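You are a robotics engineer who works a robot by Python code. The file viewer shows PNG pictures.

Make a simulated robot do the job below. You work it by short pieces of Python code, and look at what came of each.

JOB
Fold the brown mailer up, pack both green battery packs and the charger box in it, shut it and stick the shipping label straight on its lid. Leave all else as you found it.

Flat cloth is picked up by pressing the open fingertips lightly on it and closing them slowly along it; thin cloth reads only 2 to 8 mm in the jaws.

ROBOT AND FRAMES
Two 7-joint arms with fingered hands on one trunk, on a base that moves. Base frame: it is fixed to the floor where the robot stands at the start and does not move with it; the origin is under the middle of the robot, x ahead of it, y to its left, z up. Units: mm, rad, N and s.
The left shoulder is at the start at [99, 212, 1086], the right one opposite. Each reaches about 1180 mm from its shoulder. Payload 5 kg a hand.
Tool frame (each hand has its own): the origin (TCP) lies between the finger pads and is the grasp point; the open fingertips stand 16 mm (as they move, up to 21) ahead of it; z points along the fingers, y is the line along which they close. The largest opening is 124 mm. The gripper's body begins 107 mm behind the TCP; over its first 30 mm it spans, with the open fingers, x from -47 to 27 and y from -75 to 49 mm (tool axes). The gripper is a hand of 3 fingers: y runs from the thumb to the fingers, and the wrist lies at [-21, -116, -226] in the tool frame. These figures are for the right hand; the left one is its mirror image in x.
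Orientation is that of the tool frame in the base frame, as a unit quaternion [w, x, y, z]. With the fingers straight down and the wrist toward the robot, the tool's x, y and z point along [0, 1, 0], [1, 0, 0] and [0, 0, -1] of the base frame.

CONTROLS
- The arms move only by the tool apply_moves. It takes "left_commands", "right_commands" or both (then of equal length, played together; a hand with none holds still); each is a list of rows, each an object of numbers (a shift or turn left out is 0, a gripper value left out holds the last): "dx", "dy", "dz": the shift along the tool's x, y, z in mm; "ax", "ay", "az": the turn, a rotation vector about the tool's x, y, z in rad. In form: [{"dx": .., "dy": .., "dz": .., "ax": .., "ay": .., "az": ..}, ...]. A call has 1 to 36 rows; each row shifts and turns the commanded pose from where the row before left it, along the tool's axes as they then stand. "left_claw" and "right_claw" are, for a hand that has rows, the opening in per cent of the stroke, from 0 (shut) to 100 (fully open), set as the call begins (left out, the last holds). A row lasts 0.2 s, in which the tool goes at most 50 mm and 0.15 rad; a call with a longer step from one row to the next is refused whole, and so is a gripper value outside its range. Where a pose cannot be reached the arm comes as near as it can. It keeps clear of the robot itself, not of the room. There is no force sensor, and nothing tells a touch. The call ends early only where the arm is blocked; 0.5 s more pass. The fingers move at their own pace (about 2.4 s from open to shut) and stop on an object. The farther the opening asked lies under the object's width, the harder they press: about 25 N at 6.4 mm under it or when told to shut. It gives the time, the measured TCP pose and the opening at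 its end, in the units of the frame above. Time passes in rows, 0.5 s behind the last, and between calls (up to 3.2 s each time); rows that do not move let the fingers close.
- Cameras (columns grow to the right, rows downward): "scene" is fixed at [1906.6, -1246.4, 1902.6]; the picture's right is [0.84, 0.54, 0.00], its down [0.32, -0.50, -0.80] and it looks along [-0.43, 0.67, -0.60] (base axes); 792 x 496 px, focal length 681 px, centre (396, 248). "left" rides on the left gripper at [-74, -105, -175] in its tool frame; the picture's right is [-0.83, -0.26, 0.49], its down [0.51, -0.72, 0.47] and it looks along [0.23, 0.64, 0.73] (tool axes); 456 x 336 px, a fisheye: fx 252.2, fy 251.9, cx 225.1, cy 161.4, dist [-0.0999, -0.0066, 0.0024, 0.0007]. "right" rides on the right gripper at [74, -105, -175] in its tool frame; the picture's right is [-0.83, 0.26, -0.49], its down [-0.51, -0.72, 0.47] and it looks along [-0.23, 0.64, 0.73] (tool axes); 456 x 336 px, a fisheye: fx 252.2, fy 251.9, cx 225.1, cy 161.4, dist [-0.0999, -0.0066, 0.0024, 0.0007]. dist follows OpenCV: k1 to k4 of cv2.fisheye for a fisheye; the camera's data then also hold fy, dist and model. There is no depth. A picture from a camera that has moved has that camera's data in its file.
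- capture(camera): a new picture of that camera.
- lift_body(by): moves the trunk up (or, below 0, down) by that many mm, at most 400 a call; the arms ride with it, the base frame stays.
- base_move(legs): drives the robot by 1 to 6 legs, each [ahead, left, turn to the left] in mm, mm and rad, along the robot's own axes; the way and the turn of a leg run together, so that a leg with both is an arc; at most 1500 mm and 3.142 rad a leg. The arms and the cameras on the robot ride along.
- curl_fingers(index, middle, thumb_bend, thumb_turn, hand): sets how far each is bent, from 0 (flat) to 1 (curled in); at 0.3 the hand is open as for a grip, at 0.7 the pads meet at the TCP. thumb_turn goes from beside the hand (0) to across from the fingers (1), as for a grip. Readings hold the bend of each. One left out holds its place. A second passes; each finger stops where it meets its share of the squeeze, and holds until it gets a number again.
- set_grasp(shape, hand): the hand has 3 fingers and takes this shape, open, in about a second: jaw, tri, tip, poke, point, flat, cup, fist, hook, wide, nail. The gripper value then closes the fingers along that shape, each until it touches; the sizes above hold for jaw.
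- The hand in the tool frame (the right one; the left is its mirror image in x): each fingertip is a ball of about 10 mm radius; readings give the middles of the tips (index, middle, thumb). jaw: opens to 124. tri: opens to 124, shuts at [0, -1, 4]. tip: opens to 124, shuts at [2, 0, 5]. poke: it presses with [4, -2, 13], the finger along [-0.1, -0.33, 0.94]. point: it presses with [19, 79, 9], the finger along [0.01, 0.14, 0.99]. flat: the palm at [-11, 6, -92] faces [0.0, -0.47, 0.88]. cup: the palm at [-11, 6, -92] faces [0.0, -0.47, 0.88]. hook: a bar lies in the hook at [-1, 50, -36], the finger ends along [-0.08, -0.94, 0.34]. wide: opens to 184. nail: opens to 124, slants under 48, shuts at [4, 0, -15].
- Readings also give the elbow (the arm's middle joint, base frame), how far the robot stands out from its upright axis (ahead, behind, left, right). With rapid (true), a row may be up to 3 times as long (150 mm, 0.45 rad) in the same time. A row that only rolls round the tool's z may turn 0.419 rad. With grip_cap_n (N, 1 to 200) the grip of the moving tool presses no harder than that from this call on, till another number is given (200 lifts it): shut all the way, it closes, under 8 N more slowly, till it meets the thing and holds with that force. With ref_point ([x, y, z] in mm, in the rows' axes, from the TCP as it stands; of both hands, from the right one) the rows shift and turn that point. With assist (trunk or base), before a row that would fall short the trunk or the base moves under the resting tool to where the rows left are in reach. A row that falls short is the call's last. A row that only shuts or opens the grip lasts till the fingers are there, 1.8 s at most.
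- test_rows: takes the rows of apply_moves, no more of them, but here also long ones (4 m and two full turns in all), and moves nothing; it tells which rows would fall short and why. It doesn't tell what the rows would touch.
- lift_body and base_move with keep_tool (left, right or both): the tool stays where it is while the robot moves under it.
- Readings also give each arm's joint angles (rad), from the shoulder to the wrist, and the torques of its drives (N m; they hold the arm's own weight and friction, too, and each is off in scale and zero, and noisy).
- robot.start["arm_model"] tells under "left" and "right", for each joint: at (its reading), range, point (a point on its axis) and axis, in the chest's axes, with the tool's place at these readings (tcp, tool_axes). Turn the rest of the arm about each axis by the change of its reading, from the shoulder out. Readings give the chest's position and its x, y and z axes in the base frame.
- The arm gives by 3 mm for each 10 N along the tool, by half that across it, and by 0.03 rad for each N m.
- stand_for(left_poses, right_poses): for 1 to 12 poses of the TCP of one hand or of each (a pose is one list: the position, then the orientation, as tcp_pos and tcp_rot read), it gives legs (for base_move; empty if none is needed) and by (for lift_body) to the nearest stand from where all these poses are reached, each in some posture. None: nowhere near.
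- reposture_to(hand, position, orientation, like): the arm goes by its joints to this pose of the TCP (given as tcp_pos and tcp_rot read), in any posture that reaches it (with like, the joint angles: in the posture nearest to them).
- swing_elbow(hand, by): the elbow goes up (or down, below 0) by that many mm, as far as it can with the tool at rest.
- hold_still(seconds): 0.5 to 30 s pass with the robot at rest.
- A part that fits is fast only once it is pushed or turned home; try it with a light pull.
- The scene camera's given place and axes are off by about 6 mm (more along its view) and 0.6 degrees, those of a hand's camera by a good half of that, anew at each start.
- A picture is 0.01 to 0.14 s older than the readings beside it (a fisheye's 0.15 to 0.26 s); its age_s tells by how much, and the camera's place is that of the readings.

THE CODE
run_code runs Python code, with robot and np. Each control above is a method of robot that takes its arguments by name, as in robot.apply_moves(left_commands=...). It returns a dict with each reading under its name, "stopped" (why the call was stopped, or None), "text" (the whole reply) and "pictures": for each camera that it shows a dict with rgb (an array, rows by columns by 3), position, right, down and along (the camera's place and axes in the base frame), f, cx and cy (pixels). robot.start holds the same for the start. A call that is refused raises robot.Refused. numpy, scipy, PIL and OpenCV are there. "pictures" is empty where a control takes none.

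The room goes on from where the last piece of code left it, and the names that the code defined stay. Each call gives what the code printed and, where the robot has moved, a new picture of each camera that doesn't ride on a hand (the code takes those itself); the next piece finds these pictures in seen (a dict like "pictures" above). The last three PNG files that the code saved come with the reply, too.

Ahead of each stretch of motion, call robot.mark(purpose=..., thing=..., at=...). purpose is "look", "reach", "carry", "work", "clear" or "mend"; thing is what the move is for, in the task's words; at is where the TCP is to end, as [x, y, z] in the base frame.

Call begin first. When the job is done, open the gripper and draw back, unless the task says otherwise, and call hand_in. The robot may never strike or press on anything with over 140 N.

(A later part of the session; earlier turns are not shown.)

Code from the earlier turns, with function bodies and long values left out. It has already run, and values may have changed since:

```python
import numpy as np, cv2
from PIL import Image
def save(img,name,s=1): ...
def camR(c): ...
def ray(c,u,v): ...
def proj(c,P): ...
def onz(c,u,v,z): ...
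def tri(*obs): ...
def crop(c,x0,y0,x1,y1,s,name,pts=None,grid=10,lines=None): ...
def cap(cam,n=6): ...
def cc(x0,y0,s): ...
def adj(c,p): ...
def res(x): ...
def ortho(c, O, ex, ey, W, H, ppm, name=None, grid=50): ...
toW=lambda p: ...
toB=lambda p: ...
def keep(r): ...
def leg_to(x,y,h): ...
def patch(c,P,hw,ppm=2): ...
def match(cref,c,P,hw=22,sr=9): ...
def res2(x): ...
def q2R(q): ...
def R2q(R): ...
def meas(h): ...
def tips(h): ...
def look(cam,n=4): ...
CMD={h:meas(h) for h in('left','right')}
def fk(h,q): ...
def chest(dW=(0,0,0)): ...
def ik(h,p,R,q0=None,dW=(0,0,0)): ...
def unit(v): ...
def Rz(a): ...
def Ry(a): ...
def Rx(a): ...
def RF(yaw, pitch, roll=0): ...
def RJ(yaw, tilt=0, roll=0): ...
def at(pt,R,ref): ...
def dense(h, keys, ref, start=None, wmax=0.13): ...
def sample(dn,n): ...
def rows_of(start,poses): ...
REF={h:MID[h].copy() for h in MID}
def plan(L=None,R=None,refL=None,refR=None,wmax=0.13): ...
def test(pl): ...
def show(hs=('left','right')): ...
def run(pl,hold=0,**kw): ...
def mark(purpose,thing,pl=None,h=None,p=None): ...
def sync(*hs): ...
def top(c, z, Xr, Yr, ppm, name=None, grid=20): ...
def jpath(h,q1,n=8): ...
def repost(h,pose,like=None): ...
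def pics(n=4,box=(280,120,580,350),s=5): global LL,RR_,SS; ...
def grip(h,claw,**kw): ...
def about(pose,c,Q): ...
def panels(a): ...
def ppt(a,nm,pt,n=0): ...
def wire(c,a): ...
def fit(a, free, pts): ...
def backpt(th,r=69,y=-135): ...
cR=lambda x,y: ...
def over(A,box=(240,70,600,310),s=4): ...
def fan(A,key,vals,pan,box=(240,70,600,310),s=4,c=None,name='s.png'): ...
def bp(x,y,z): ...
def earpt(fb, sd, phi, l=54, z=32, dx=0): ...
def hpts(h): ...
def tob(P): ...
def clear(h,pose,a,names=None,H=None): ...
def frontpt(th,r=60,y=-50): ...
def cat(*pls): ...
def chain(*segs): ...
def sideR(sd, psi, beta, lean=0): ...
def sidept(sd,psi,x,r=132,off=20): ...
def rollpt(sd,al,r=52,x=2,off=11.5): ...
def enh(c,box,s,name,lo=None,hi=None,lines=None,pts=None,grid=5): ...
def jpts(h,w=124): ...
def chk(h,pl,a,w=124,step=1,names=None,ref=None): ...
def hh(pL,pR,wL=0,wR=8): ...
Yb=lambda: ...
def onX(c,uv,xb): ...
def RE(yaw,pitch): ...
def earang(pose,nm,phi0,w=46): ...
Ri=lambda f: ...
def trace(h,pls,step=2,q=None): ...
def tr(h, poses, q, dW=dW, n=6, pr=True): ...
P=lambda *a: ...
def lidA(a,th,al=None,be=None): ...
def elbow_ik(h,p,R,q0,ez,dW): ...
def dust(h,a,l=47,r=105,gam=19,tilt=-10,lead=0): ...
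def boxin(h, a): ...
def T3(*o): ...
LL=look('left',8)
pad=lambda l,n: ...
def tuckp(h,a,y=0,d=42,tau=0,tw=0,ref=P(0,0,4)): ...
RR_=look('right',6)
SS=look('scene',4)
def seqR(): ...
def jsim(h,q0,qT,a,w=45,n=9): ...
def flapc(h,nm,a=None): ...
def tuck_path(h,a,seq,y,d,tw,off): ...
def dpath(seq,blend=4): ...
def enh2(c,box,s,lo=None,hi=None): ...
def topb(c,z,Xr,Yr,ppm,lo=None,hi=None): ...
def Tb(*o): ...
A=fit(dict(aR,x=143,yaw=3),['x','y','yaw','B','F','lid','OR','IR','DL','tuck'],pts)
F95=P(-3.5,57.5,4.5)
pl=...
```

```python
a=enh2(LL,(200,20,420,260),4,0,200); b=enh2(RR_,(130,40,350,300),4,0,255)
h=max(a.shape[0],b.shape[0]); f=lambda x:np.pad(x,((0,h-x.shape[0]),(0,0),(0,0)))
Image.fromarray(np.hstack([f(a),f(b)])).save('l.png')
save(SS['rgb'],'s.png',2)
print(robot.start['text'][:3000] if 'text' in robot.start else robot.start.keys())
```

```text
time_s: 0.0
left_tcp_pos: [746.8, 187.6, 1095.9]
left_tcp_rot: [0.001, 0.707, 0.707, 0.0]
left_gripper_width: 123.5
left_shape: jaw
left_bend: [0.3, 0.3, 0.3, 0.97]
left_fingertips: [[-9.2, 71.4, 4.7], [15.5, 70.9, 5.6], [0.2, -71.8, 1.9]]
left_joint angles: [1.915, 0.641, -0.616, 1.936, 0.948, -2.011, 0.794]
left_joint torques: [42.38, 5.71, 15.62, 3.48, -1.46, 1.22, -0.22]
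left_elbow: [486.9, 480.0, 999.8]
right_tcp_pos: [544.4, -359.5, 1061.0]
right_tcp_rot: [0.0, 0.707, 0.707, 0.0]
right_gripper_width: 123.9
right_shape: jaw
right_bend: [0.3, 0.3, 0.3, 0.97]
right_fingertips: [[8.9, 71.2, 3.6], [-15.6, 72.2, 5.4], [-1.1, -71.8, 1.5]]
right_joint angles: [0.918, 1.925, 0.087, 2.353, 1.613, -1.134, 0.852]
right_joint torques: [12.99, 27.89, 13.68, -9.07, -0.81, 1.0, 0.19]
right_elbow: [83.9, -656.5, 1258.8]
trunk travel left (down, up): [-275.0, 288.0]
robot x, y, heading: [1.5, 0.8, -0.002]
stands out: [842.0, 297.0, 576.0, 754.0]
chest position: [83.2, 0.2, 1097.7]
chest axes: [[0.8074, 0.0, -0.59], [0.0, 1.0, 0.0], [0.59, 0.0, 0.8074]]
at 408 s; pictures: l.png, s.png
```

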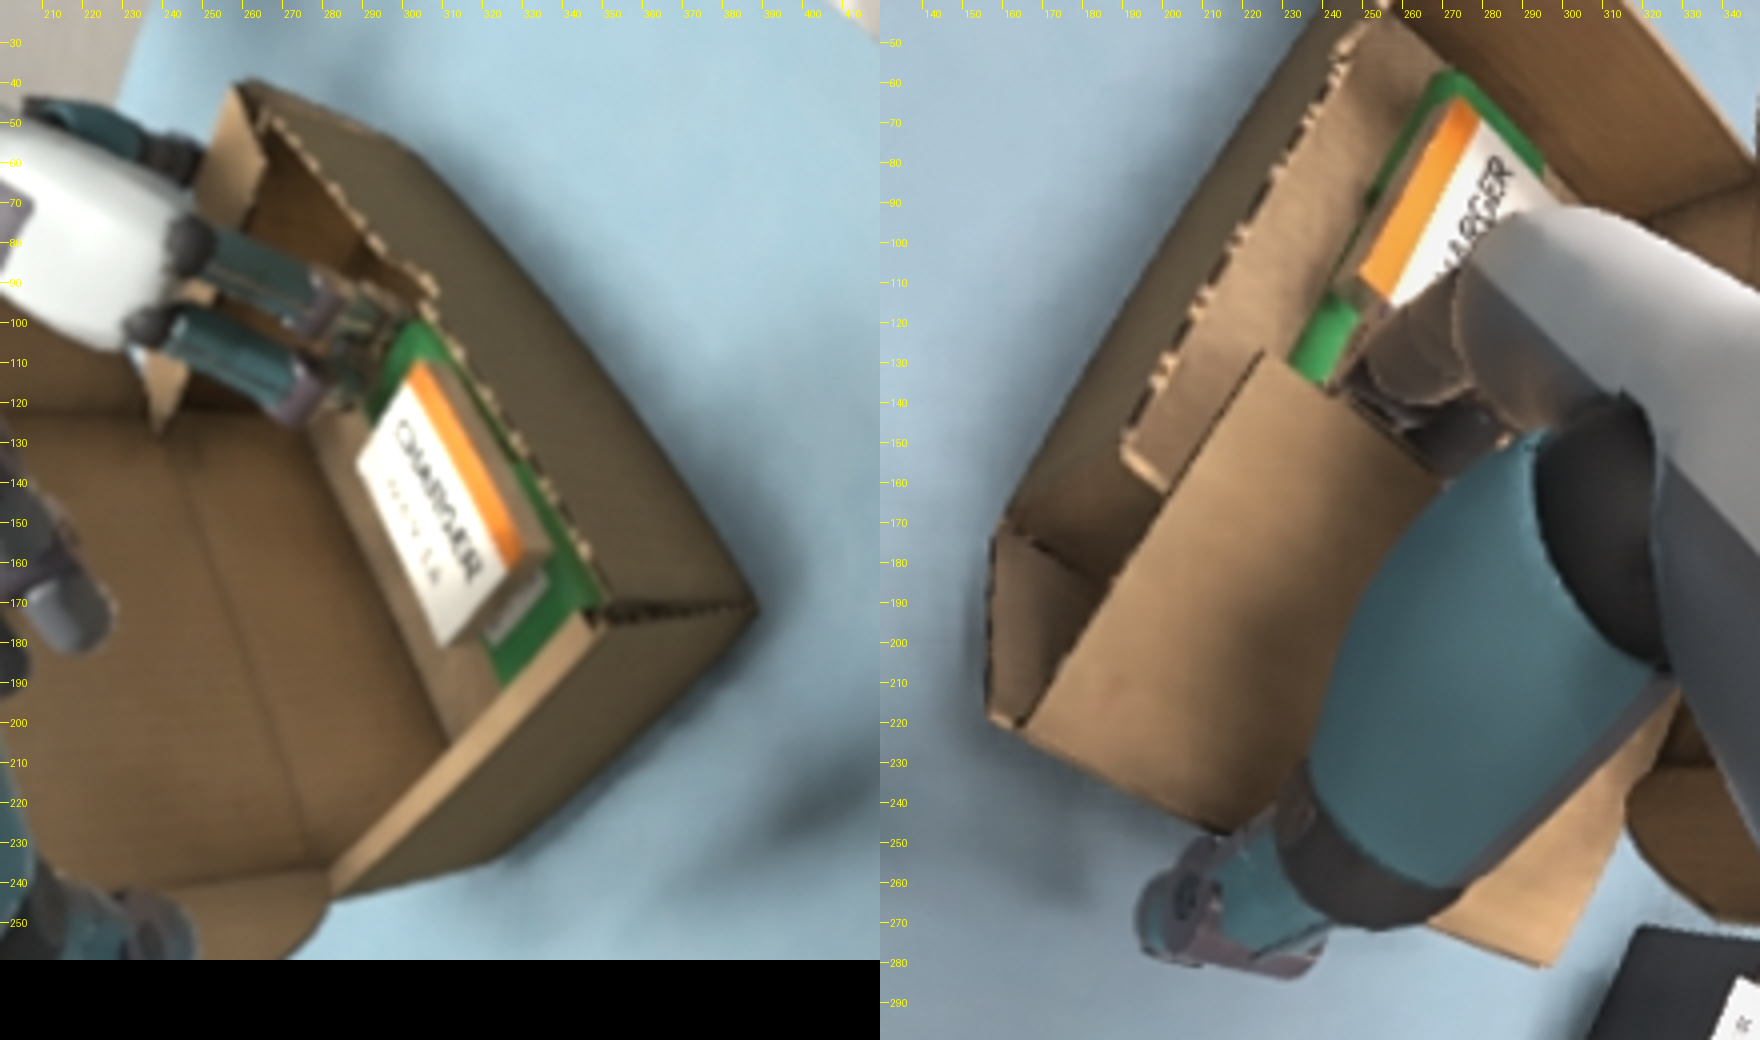

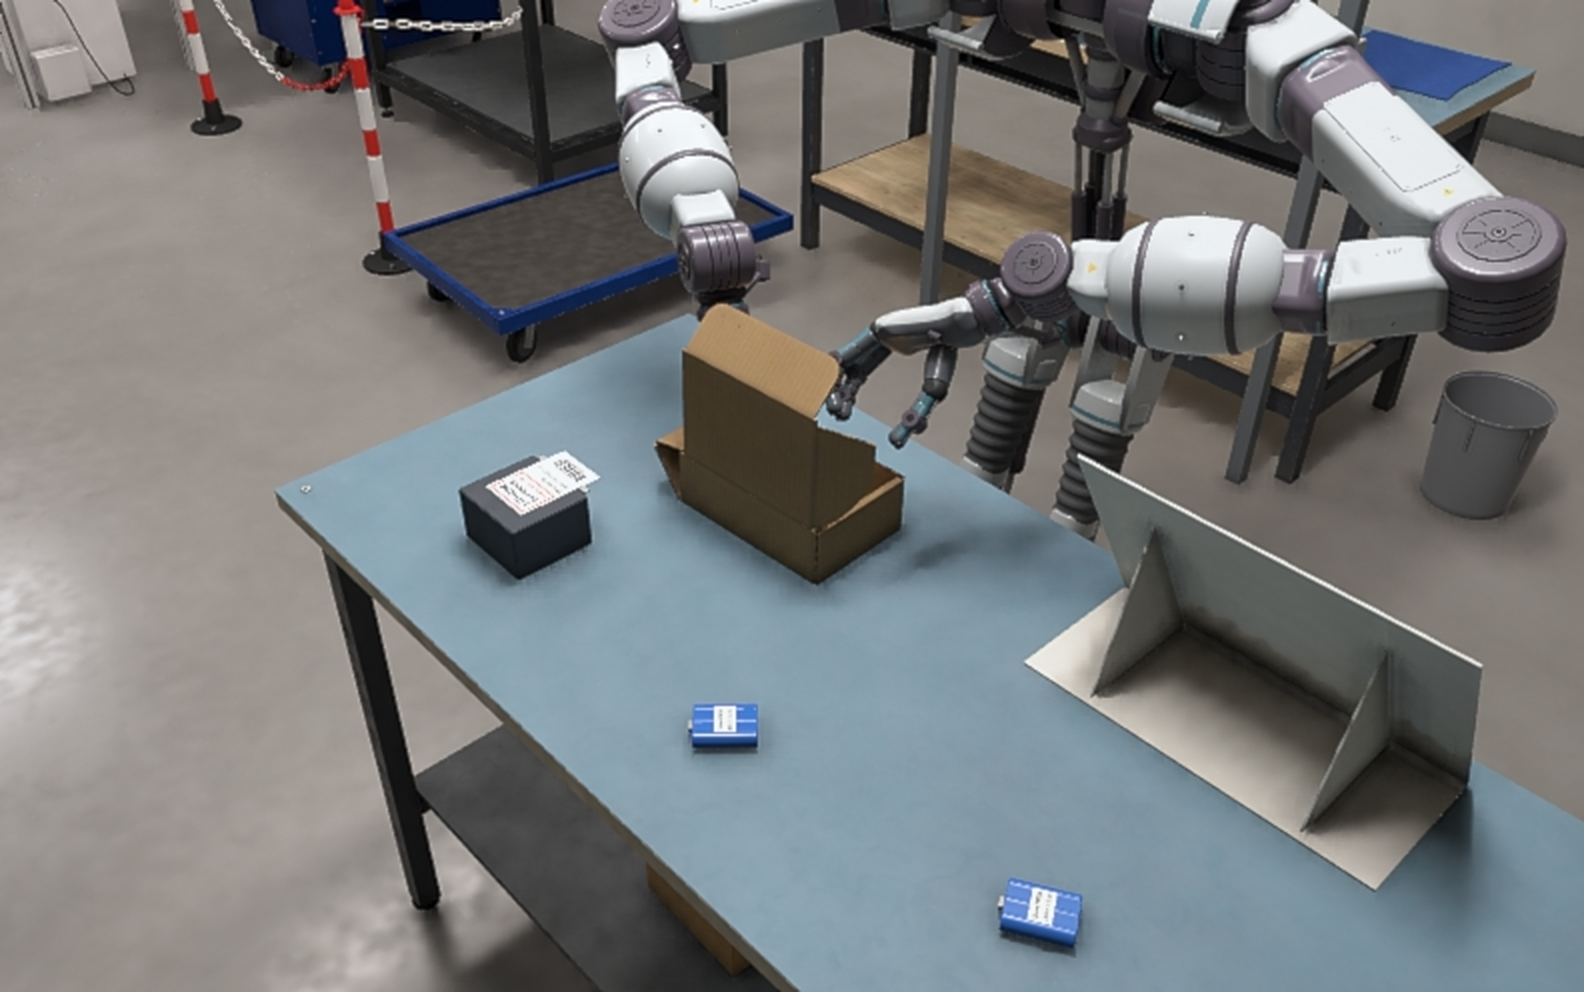

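```python
a=topb(LL,35,(-90,90),(-140,140),3,0,200); b=topb(RR_,35,(-90,90),(-140,140),3,0,255)
Image.fromarray(np.vstack([a,b])).save('l.png')
FL16=P(3.5,20,4.5)
res=[]
for xr in (-26,-34):
  for ry in (-16,-24):
    pR=at(bp(xr,-117,22),Yb()@Ry(ry)@RJ(90,0),P(0,0,4))
    a_=dict(A,OR=90,IR=180)
    cR=clear('right',pR,a_,['F','lid','DR','tuck','B','base'],jpts('right',10))
    print(xr,ry,cR)
    for xl in (5,15,25,34):
      for yaw in (-90,-80,-70,-60):
        for tl in (10,20,30):
          for ryl in (0,-10,10):
            pL=at(bp(xl,-111,86),Yb()@Ry(ryl)@RJ(yaw,tl),FL16)
            c=clear('left',pL,a_,['F','lid','DR','DL','tuck','B'],jpts('left',20))
            d=hh(pL,pR,20,10)
            res.append((min(min(v[0] for v in c.values()),d[0]),xr,ry,xl,yaw,tl,ryl,d,min(c,key=lambda k:c[k][0]),min(v[0] for v in c.values())))
res.sort(key=lambda r:-r[0])
for r in res[:30]: print(r)
```

```text
-26 -16 {'base': (8, 0), 'F': (15, 2), 'B': (75, 4), 'lid': (81, 5), 'DR': (38, 15), 'tuck': (102, 15)}
-26 -24 {'base': (7, 0), 'F': (8, 2), 'B': (75, 4), 'lid': (85, 5), 'DR': (58, 15), 'tuck': (119, 15)}
-34 -16 {'base': (8, 0), 'F': (7, 2), 'B': (83, 4), 'lid': (89, 5), 'DR': (46, 15), 'tuck': (108, 15)}
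-34 -24 {'base': (7, 0), 'F': (0, 2), 'B': (83, 4), 'lid': (93, 5), 'DR': (66, 15), 'tuck': (124, 15)}
(16, -34, -24, 25, -70, 30, -10, (19, 9, 6), 'DR', 16)
(12, -26, -24, 25, -70, 30, 0, (13, 9, 6), 'DR', 12)
(12, -26, -24, 25, -70, 30, -10, (12, 9, 6), 'DR', 16)
(12, -34, -16, 25, -70, 30, 0, (13, 9, 6), 'DR', 12)
(12, -34, -24, 25, -70, 30, 0, (20, 9, 6), 'DR', 12)
(12, -34, -24, 34, -60, 30, -10, (16, 10, 6), 'DR', 12)
(11, -26, -24, 34, -60, 30, -10, (11, 9, 6), 'DR', 12)
(11, -34, -16, 25, -70, 30, -10, (11, 2, 13), 'DR', 16)
(11, -34, -24, 15, -70, 20, -10, (11, 9, 6), 'DR', 17)
(11, -34, -24, 15, -70, 30, 0, (11, 9, 6), 'DR', 19)
(11, -34, -24, 25, -60, 20, -10, (11, 9, 6), 'DR', 12)
(11, -34, -24, 25, -60, 30, 0, (11, 9, 6), 'DR', 14)
(10, -26, -24, 25, -70, 20, -10, (13, 9, 6), 'DR', 10)
(10, -34, -16, 25, -70, 20, -10, (13, 9, 6), 'DR', 10)
(10, -34, -16, 34, -60, 30, -10, (10, 9, 6), 'DR', 12)
(10, -34, -24, 15, -70, 30, -10, (10, 9, 6), 'DR', 23)
(10, -34, -24, 25, -70, 20, -10, (20, 9, 6), 'DR', 10)
(10, -34, -24, 25, -60, 30, -10, (10, 9, 6), 'DR', 18)
(9, -26, -16, 34, -70, 30, -10, (12, 2, 13), 'DR', 9)
(9, -26, -24, 34, -70, 30, -10, (20, 9, 6), 'DR', 9)
(9, -34, -16, 34, -70, 30, -10, (20, 9, 6), 'DR', 9)
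(9, -34, -24, 5, -80, 20, -10, (12, 9, 6), 'tuck', 9)
(9, -34, -24, 34, -70, 30, -10, (28, 9, 6), 'DR', 9)
(8, -26, -24, 34, -60, 30, 0, (12, 9, 6), 'DR', 8)
(8, -34, -16, 34, -60, 30, 0, (11, 9, 6), 'DR', 8)
(8, -34, -24, 5, -80, 30, -10, (8, 2, 13), 'DL', 10)
(8, -34, -24, 5, -70, 10, -10, (8, 9, 6), 'DR', 14)
(8, -34, -24, 15, -70, 30, 10, (12, 8, 5), 'DL', 8)
(8, -34, -24, 15, -60, 10, -10, (8, 9, 6), 'DR', 8)
(8, -34, -24, 34, -60, 30, 0, (19, 9, 6), 'DR', 8)
at 408 s; pictures: l.png
```

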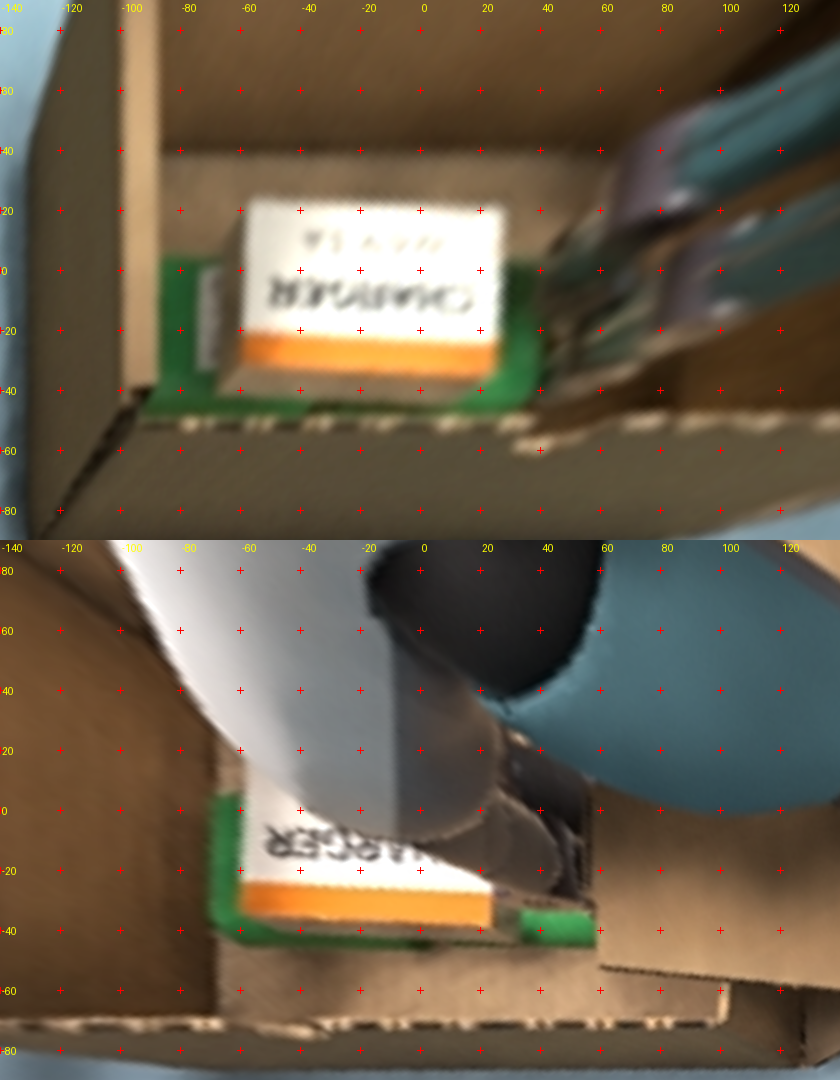

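```python
Fw=lambda claw,h='right':P(-3.5 if h=='right' else 3.5,claw*0.62+10,4.5)
Rr=lambda t,ry=-20:Yb()@Ry(ry)@RJ(90,t)
offR=P(3,0,3)
pl1=plan(R=[(bp(-13,-67,50),None,22),(bp(-18,-62,88),Rr(-12,-14),26),(bp(-24,-68,106),Rr(-5,-17),22)])
chk('right',pl1,A,95)
k0=dict(CMD); CMD['right']=pl1['right'][-1]
F50=Fw(50)
pl2=plan(R=[(bp(-28,-97,104)-offR,Rr(8),10),(bp(-28,-91,88)-offR,Rr(10),9),(bp(-28,-81,75)-offR,Rr(8),9),(bp(-28,-76,64)-offR,Rr(4),9)],refR=F50)
chk('right',pl2,A,62,ref=F50)
CMD.update(k0)
test(cat(pl1,pl2))
```

```text
[-11. -70.  31.] [('OR', 8, 8), ('IR', 11, 8), ('base', 18, 0)] low 19
[-13. -67.  49.] [('IR', 12, 8), ('OR', 15, 8), ('F', 35, 2)] low 37
[-15. -64.  71.] [('IR', 15, 4), ('OR', 27, 8), ('F', 36, 1)] low 58
[-19. -62.  92.] [('IR', 11, 0), ('F', 39, 0), ('OR', 39, 8)] low 78
[-24. -68. 106.] [('IR', 10, 0), ('F', 39, 0), ('OR', 45, 8)] low 92
[-28. -92. 106.] [('IR', 2, 0), ('FR', 27, 0), ('OR', 32, 8)] low 92
[-31. -97. 102.] [('IR', -1, 0), ('FR', 21, 0), ('OR', 23, 8)] low 84
[-31. -95.  95.] [('IR', -8, 0), ('OR', 14, 8), ('FR', 17, 0)] low 74
[-31. -92.  88.] [('IR', -7, 4), ('OR', 6, 8), ('FR', 16, 0)] low 66
[-31. -88.  81.] [('IR', -8, 4), ('OR', 0, 8), ('FR', 18, 0)] low 60
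[-31. -83.  75.] [('OR', -6, 8), ('IR', -2, 1), ('F', 21, 1)] low 55
[-31. -79.  68.] [('OR', -7, 8), ('IR', 0, 1), ('F', 17, 1)] low 51
[-31. -76.  61.] [('OR', -8, 8), ('IR', 1, 9), ('F', 15, 1)] low 47
13 rows: every row is in reach
right fingertips at the last pose, as now bent (base frame): [[1130.0, -30.0, 910.0], [1126.0, -52.0, 919.0], [1017.0, -16.0, 907.0]]
at 408 s; pictures: scene
```

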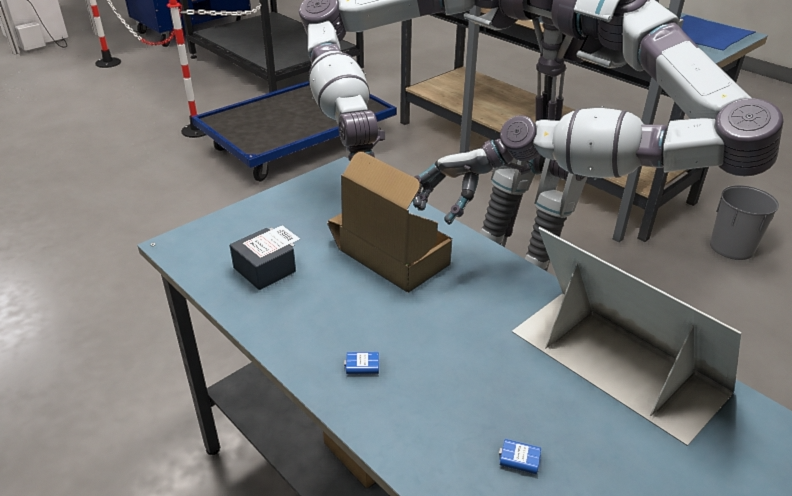

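```python
mark('mend','right side wall of the mailer',pl1)
run(pl1)
REF['right']=F50
pl2=plan(R=[(bp(-28,-98,107)-offR,Rr(6),5),(bp(-28,-92,89)-offR,Rr(10),9),(bp(-28,-81,75)-offR,Rr(8),9),(bp(-28,-76,64)-offR,Rr(4),9)])
mark('mend','right side wall of the mailer',pl2)
run(pl2,right_claw=50,grip_cap_n=17)
print(tob(tips('right')).round(1))
pics()
def both(boxL=(200,20,420,260),boxR=(130,40,350,300),s=4,hiL=200,hiR=255):
    a=enh2(LL,boxL,s,0,hiL); b=enh2(RR_,boxR,s,0,hiR)
    h=max(a.shape[0],b.shape[0]); f=lambda x:np.pad(x,((0,h-x.shape[0]),(0,0),(0,0)))
    Image.fromarray(np.hstack([f(a),f(b)])).save('l.png')
both(); crop(SS,270,110,480,310,5,'s.png',lines=wire(SS,A))
```

```text
t 410.1 rows 5
right tcp [ 118.4 -160.7  118. ] off [-0.   2.2  3.9] rot mrad [-1.1 -1.3 -3.6] ref off [0.2 2.2 3.9] w 94.6 [0.4, 0.4, 0.4, 0.99]
   tips [[111.4, -105.3, 106.0], [133.7, -103.6, 112.7], [120.1, -218.4, 118.8]] elbow [-138. -635.  440.] q [1.433, 0.92, -1.658, 2.039, 1.319, -0.757, -0.571]
t 412.5 rows 9
right tcp [ 110.6 -153.1   85.9] off [-2.8  2.2 24.6] rot mrad [70.7 -2.5  9.4] ref off [-3.2  2.1 27.5] w 62.9 [0.5, 0.5, 0.5, 1.0]
   tips [[103.7, -113.3, 84.4], [124.1, -111.2, 91.6], [114.3, -195.0, 77.7]] elbow [-173. -655.  415.] q [1.318, 0.974, -1.656, 1.988, 1.543, -0.487, -0.915]
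[[ -43.1  -74.8   84.4]
 [ -22.6  -73.5   91.6]
 [ -35.3 -156.8   77.7]]
at 412 s; pictures: scene, l.png, s.png
```

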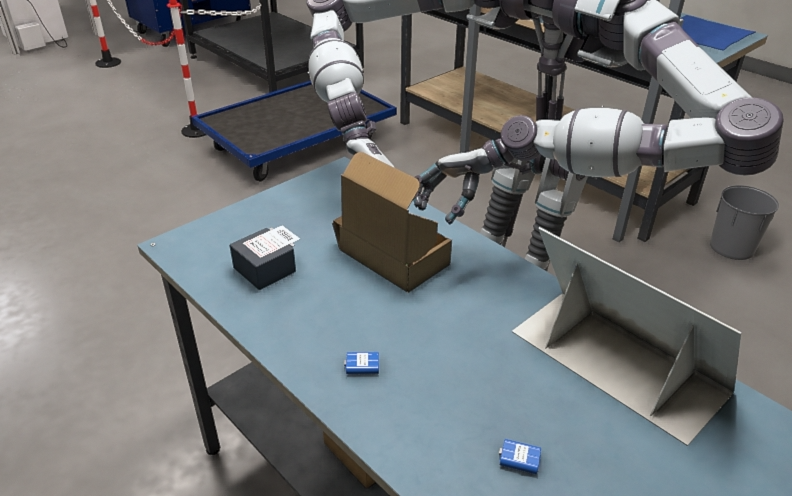

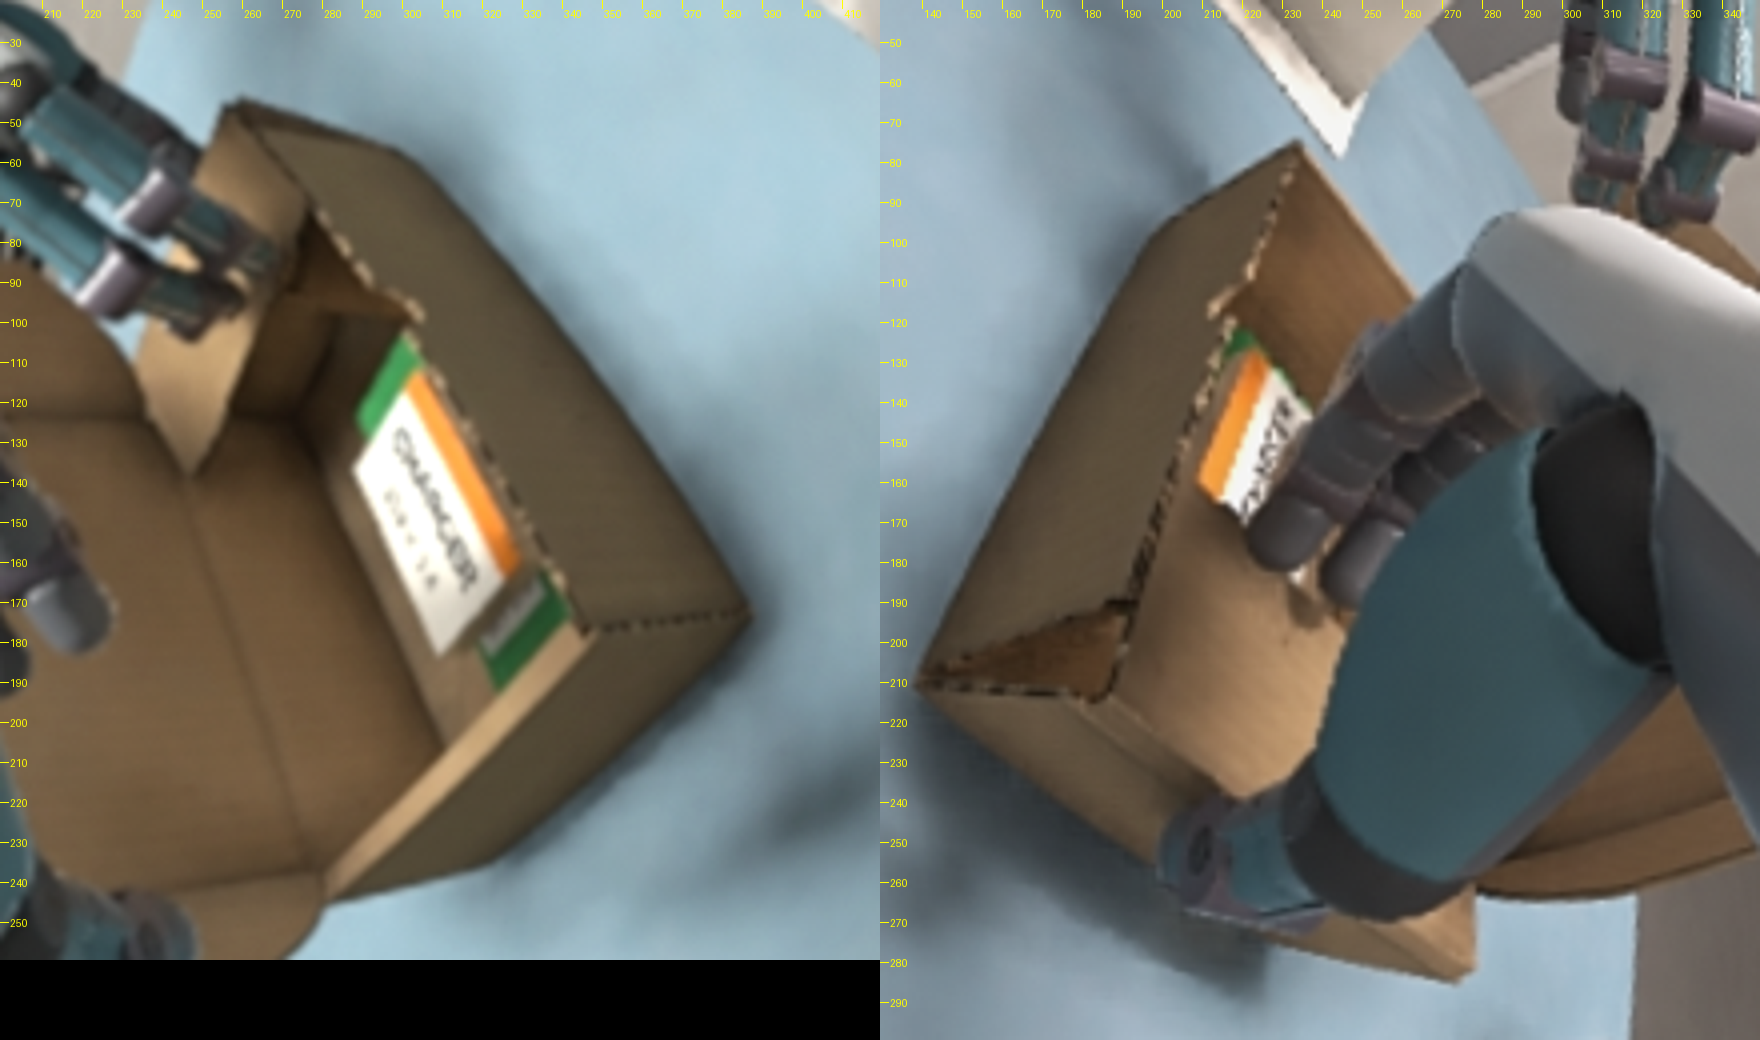

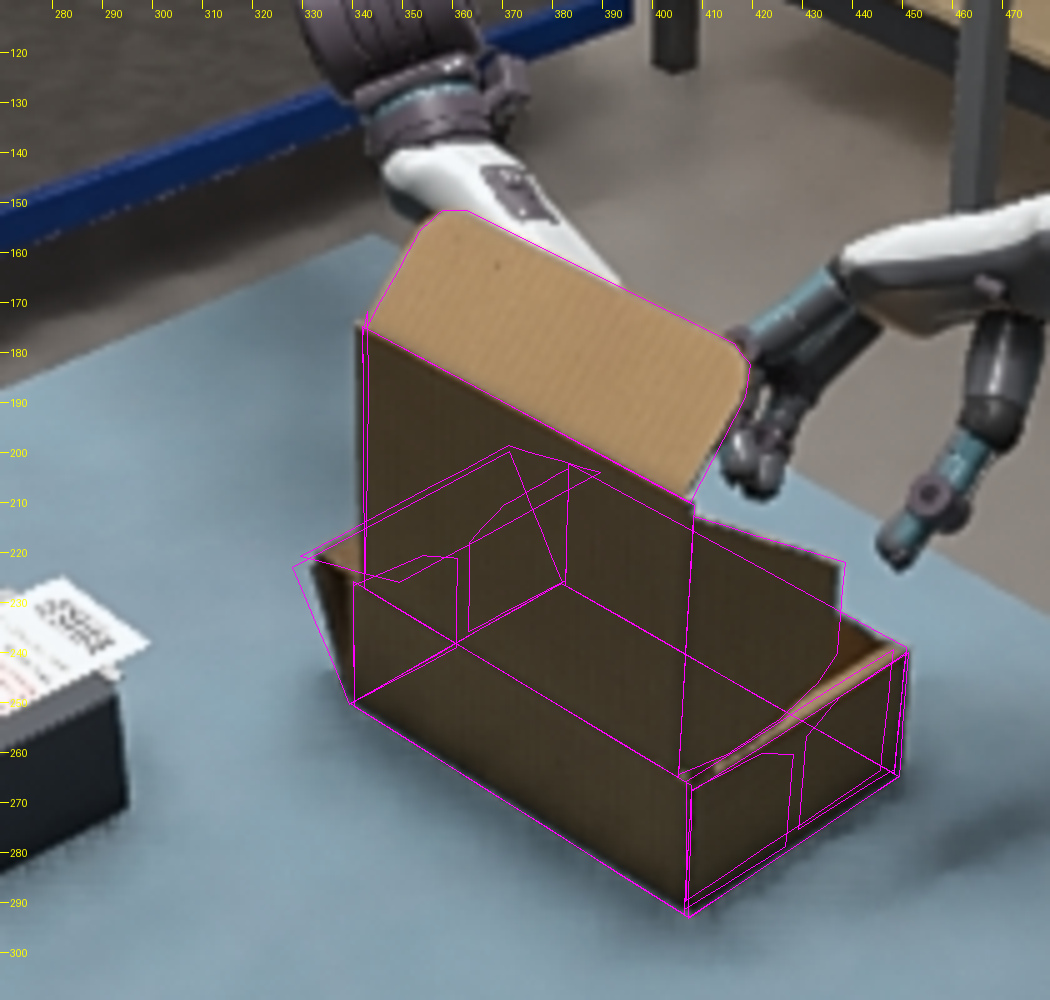

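```python
both((225,30,325,150),(130,150,250,290),8,200,220)
A2=fit(A,['x','y','yaw','F','OR','IR'],[(LL,(387.5,174),'base',(-76.5,120)),(LL,(299,58),'base',(-76.5,-120)),(RR_,(138.5,210),'base',(-76.5,-120)),(RR_,(197,97),'base',(-76.5,120)),(LL,(346,177),'F',(77,-117)),(RR_,(234,75),'F',(77,-117)),(RR_,(184,214),'OR',(77,-77)),(LL,(260,44),'OR',(77,-77)),(LL,(246,139),'IR',(74,70.5)),(SS,(407,293),'base',(76.5,120)),(SS,(340,250),'base',(76.5,-120))])
```

```text
{'x': 145.2, 'y': -36.6, 'yaw': 2.4, 'F': 90.4, 'OR': 74.1, 'IR': 109.0} px 4.9
at 412 s; pictures: l.png
```

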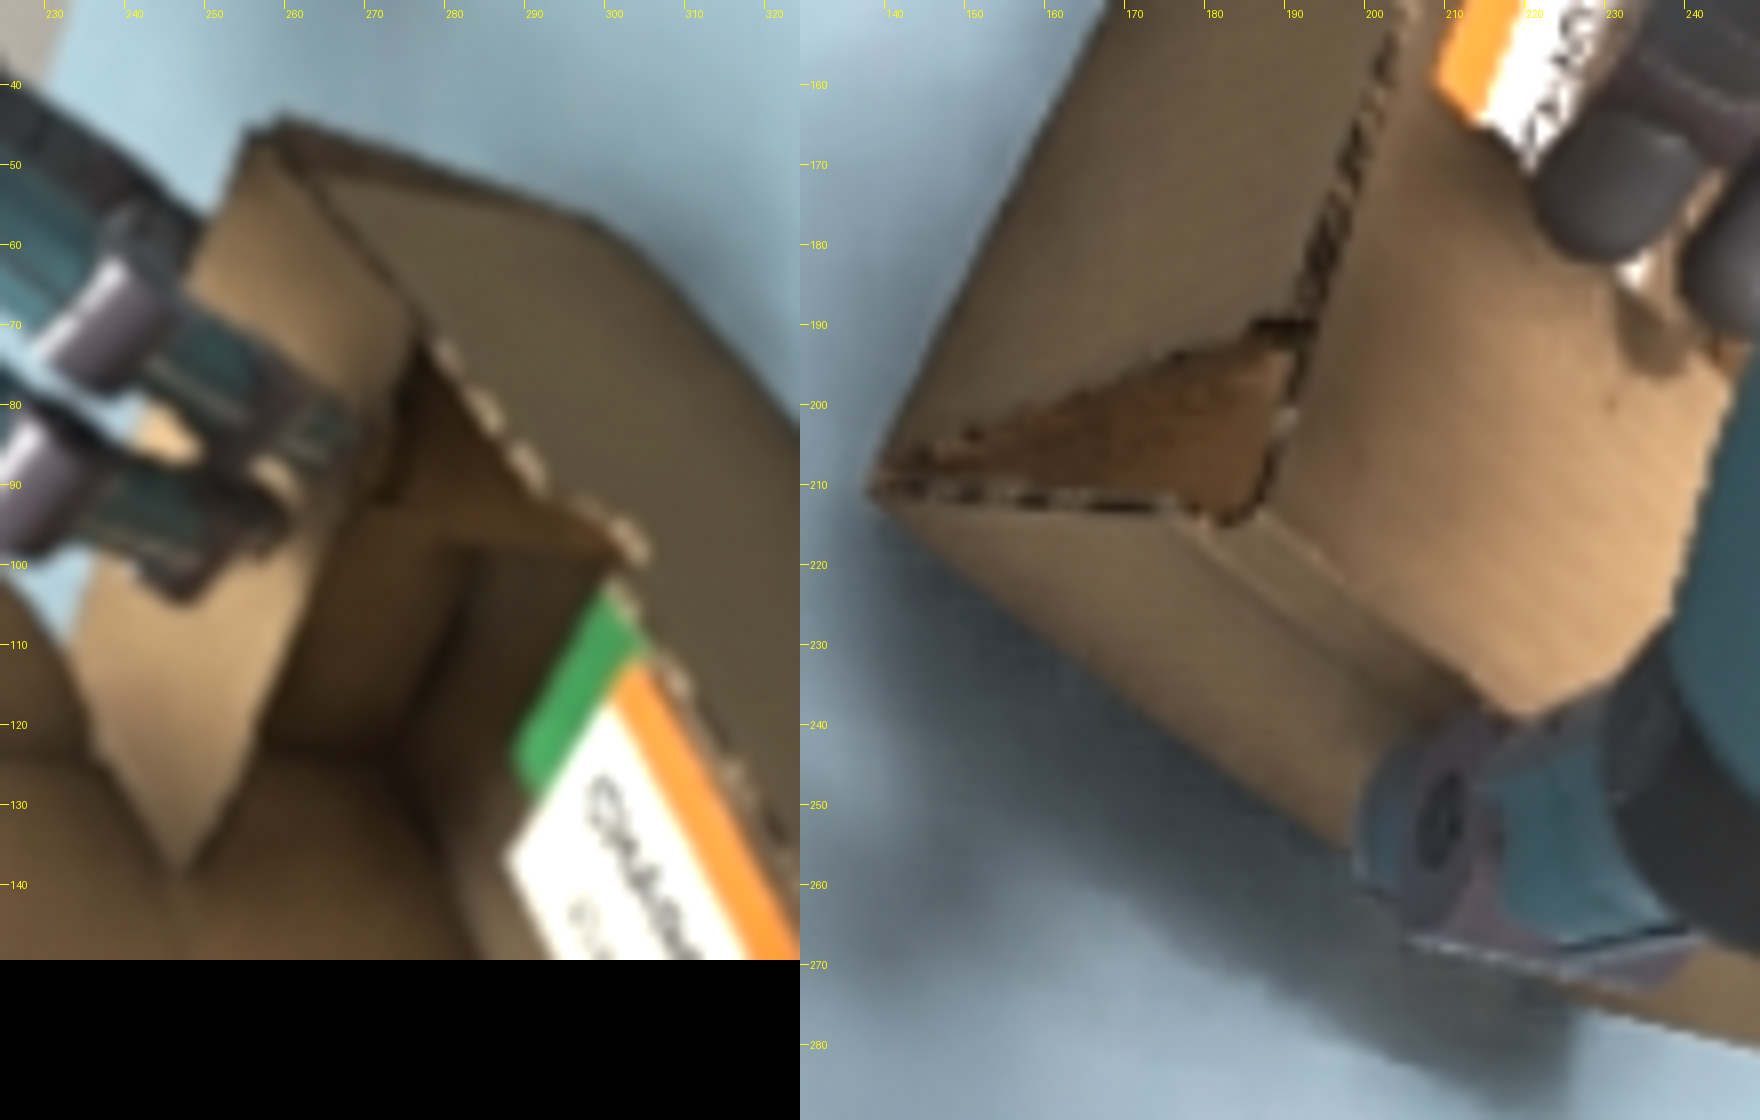

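```python
offR=P(0,2,3.5)
pl=plan(R=[(bp(-28,-78,84)-offR,Rr(9,-19),10),(bp(-28,-86,96)-offR,Rr(16,-17),8),(bp(-28,-90,99)-offR,Rr(27,-16),8)])
chk('right',pl,dict(A,OR=62,IR=108),62); test(pl)
mark('mend','right side wall of the mailer',pl)
run(pl)
print(tob(tips('right')).round(1))
pics(); both(); crop(SS,270,110,480,310,5,'s.png',lines=wire(SS,A))
```

```text
[-29. -77.  70.] [('OR', -7, 8), ('IR', -1, 1), ('F', 19, 1)] low 53
[-28. -79.  78.] [('OR', -7, 8), ('IR', -7, 4), ('F', 25, 1)] low 58
[-28. -82.  85.] [('IR', -8, 4), ('OR', -3, 8), ('FR', 25, 0)] low 61
[-28. -86.  91.] [('IR', -10, 0), ('OR', 0, 8), ('FR', 23, 0)] low 63
[-28. -90.  94.] [('IR', -6, 0), ('OR', 0, 8), ('FR', 21, 0)] low 58
[-28. -92.  96.] [('IR', -4, 0), ('OR', 1, 8), ('FR', 21, 0)] low 51
6 rows: every row is in reach
right fingertips at the last pose, as now bent (base frame): [[1098.0, -28.0, 945.0], [1094.0, -49.0, 951.0], [1021.0, -28.0, 912.0]]
t 414.9 rows 6
right tcp [ 120.3 -168.1   82.1] off [-1.   0.4  1.6] rot mrad [-3.3  2.1  0.2] ref off [-0.9  0.5  1.5] w 61.7 [0.5, 0.5, 0.5, 1.0]
   tips [[107.7, -131.1, 93.8], [130.0, -128.4, 99.4], [127.6, -203.0, 59.6]] elbow [-212. -657.  355.] q [1.04, 0.986, -1.351, 1.789, 2.318, -0.665, -1.714]
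[[ -39.6  -92.8   93.8]
 [ -17.3  -90.8   99.4]
 [ -22.3 -165.3   59.6]]
at 415 s; pictures: scene, l.png, s.png
```

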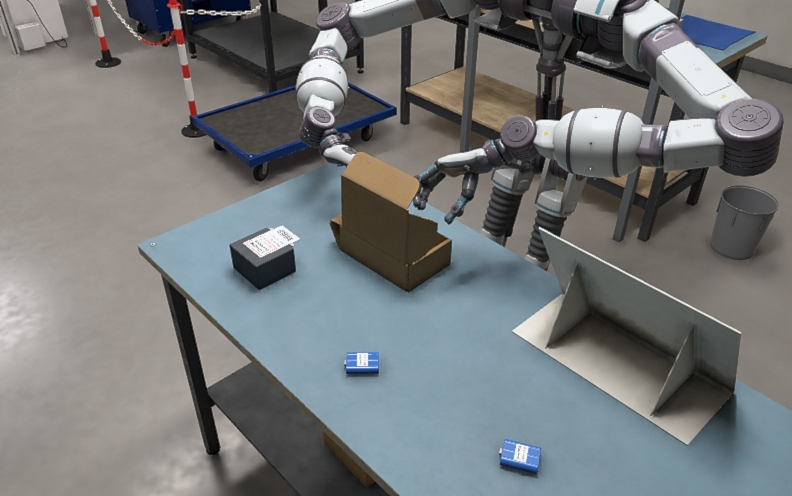

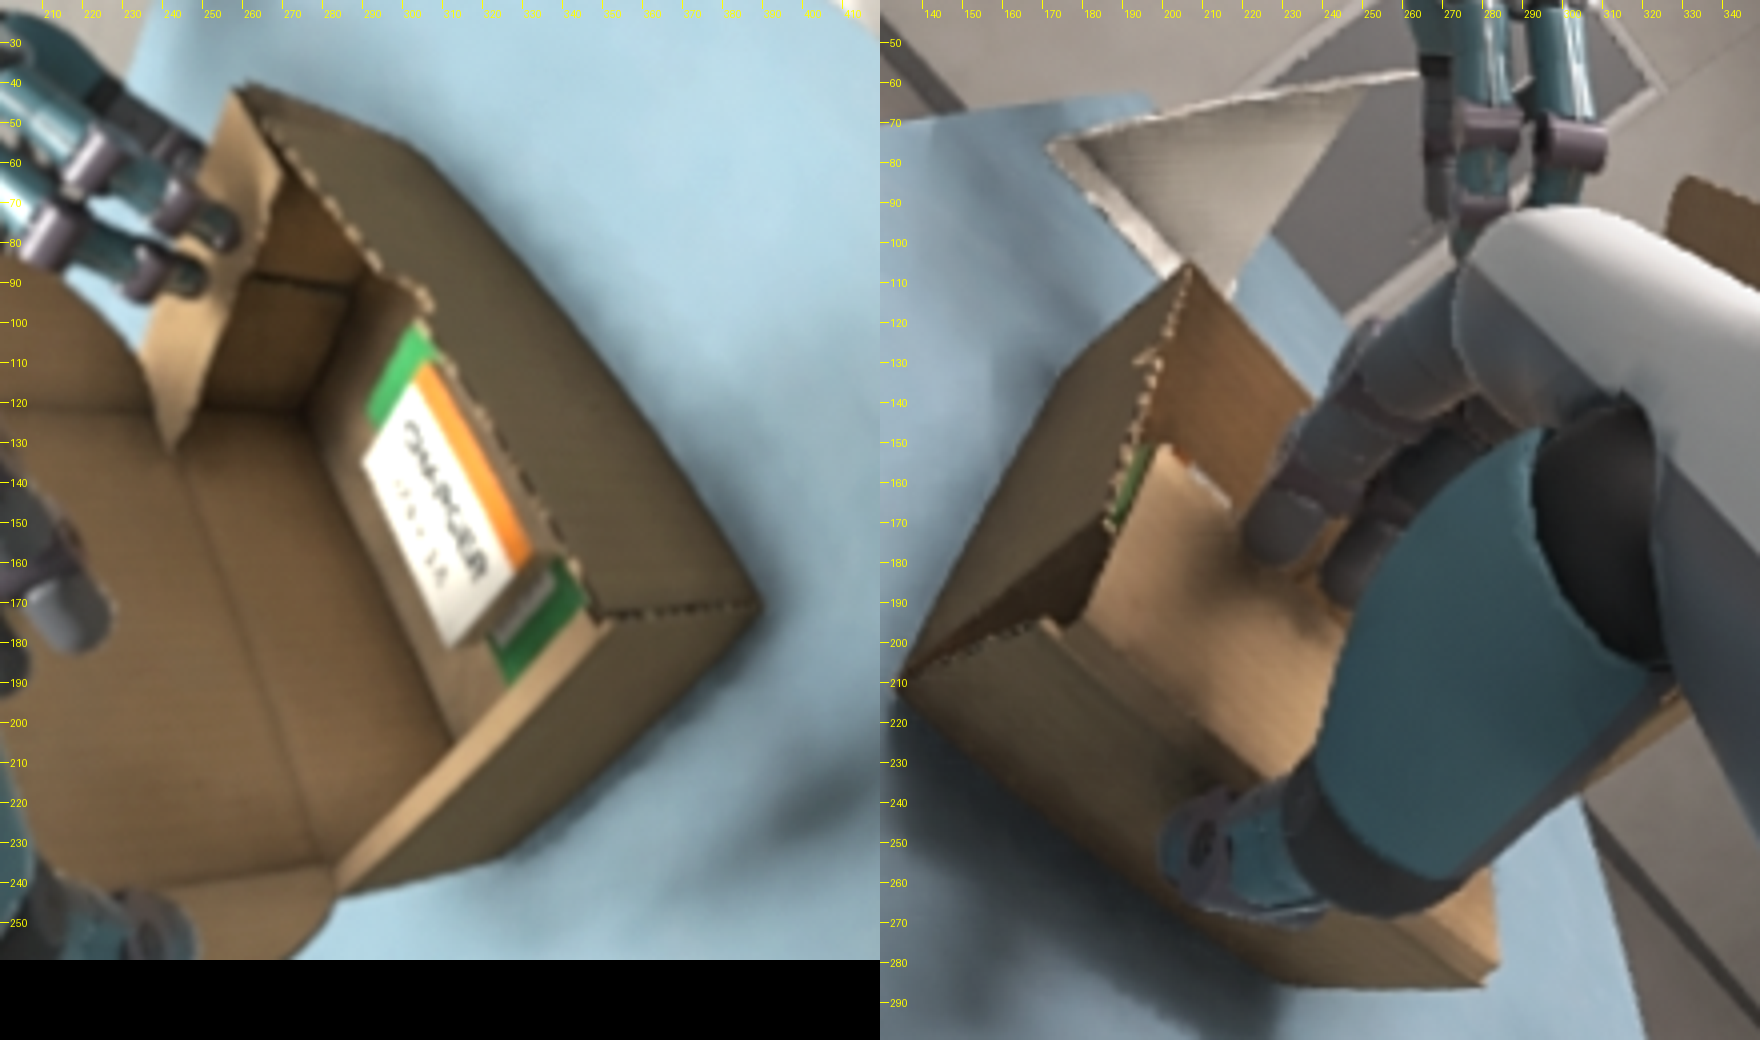

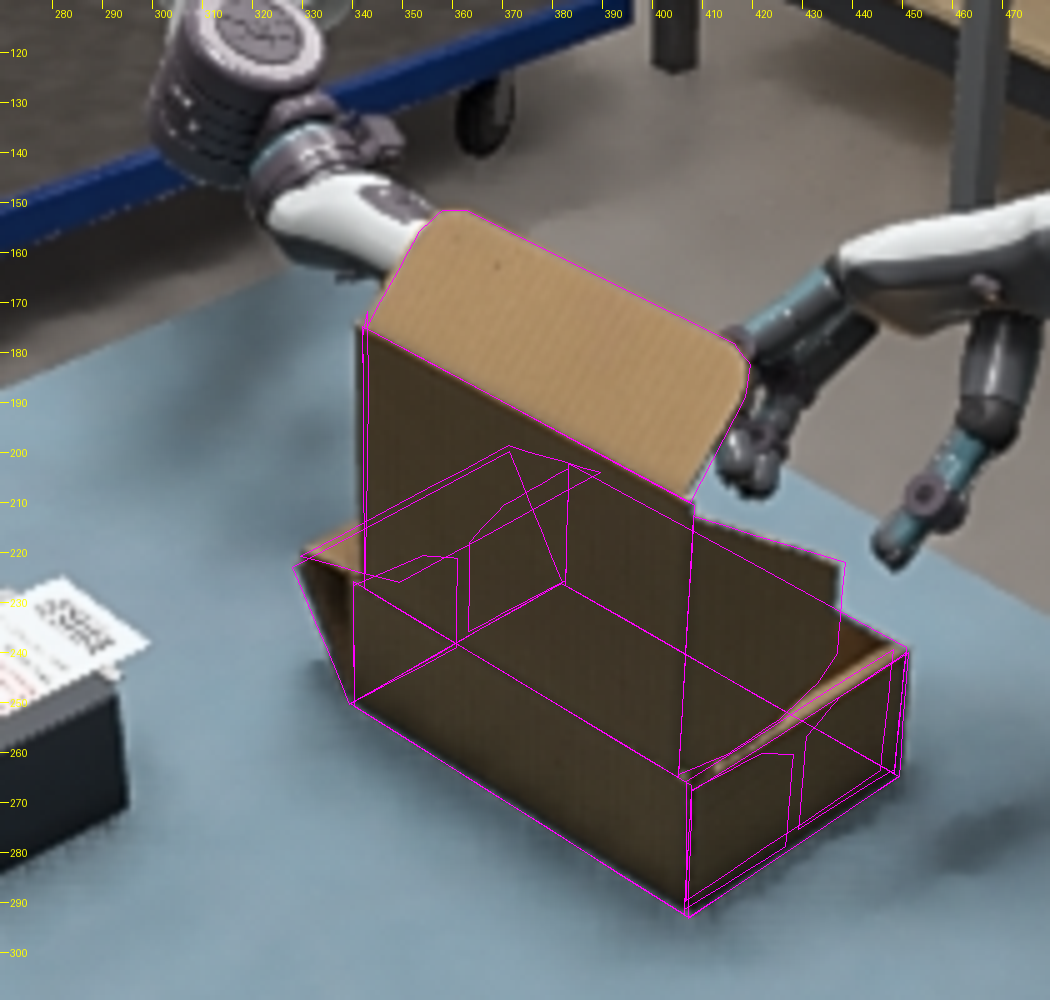

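```python
A.update(x=144.5,y=-37)
F34=Fw(34); REF['right']=F34
offR=P(-1,0.5,1.5)
pl=plan(R=[(bp(-26,-88,90)-offR,Rr(26,-16),5),(bp(-26,-74,77)-offR,Rr(23,-16),6)])
chk('right',pl,dict(A,OR=90,IR=108),42); test(pl)
mark('mend','right side wall of the mailer',pl)
run(pl,right_claw=34)
print(tob(tips('right')).round(1))
pics(); both(); crop(SS,270,110,480,310,5,'s.png',lines=wire(SS,dict(A,OR=90)))
```

```text
[-26. -96.  91.] [('IR', 1, 0), ('FR', 14, 0), ('OR', 15, 0)] low 55
[-25. -92.  90.] [('IR', 1, 0), ('OR', 17, 8), ('FR', 18, 0)] low 54
[-25. -87.  88.] [('IR', 1, 0), ('OR', 13, 8), ('FR', 16, 8)] low 53
[-25. -82.  84.] [('IR', -1, 0), ('OR', 8, 8), ('FR', 11, 8)] low 51
[-25. -78.  80.] [('IR', -4, 0), ('OR', 5, 8), ('FR', 8, 8)] low 47
[-25. -75.  76.] [('IR', -7, 0), ('OR', 1, 8), ('FR', 4, 8)] low 43
6 rows: every row is in reach
right fingertips at the last pose, as now bent (base frame): [[1123.0, -34.0, 928.0], [1120.0, -57.0, 935.0], [1046.0, -34.0, 900.0]]
t 417.3 rows 6
right tcp [ 120.8 -143.6   70.7] off [-1.3 -0.8  3.9] rot mrad [-0.   1.3 -4.4] ref off [-1.2 -0.8  3.9] w 31.2 [0.62, 0.62, 0.59, 1.0]
   tips [[110.6, -121.1, 73.8], [134.2, -121.3, 80.0], [124.7, -167.4, 58.3]] elbow [-194. -646.  365.] q [1.114, 0.951, -1.456, 1.819, 2.192, -0.572, -1.58]
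[[ -36.9  -82.8   73.8]
 [ -13.4  -83.9   80. ]
 [ -24.4 -129.6   58.3]]
at 417 s; pictures: scene, l.png, s.png
```

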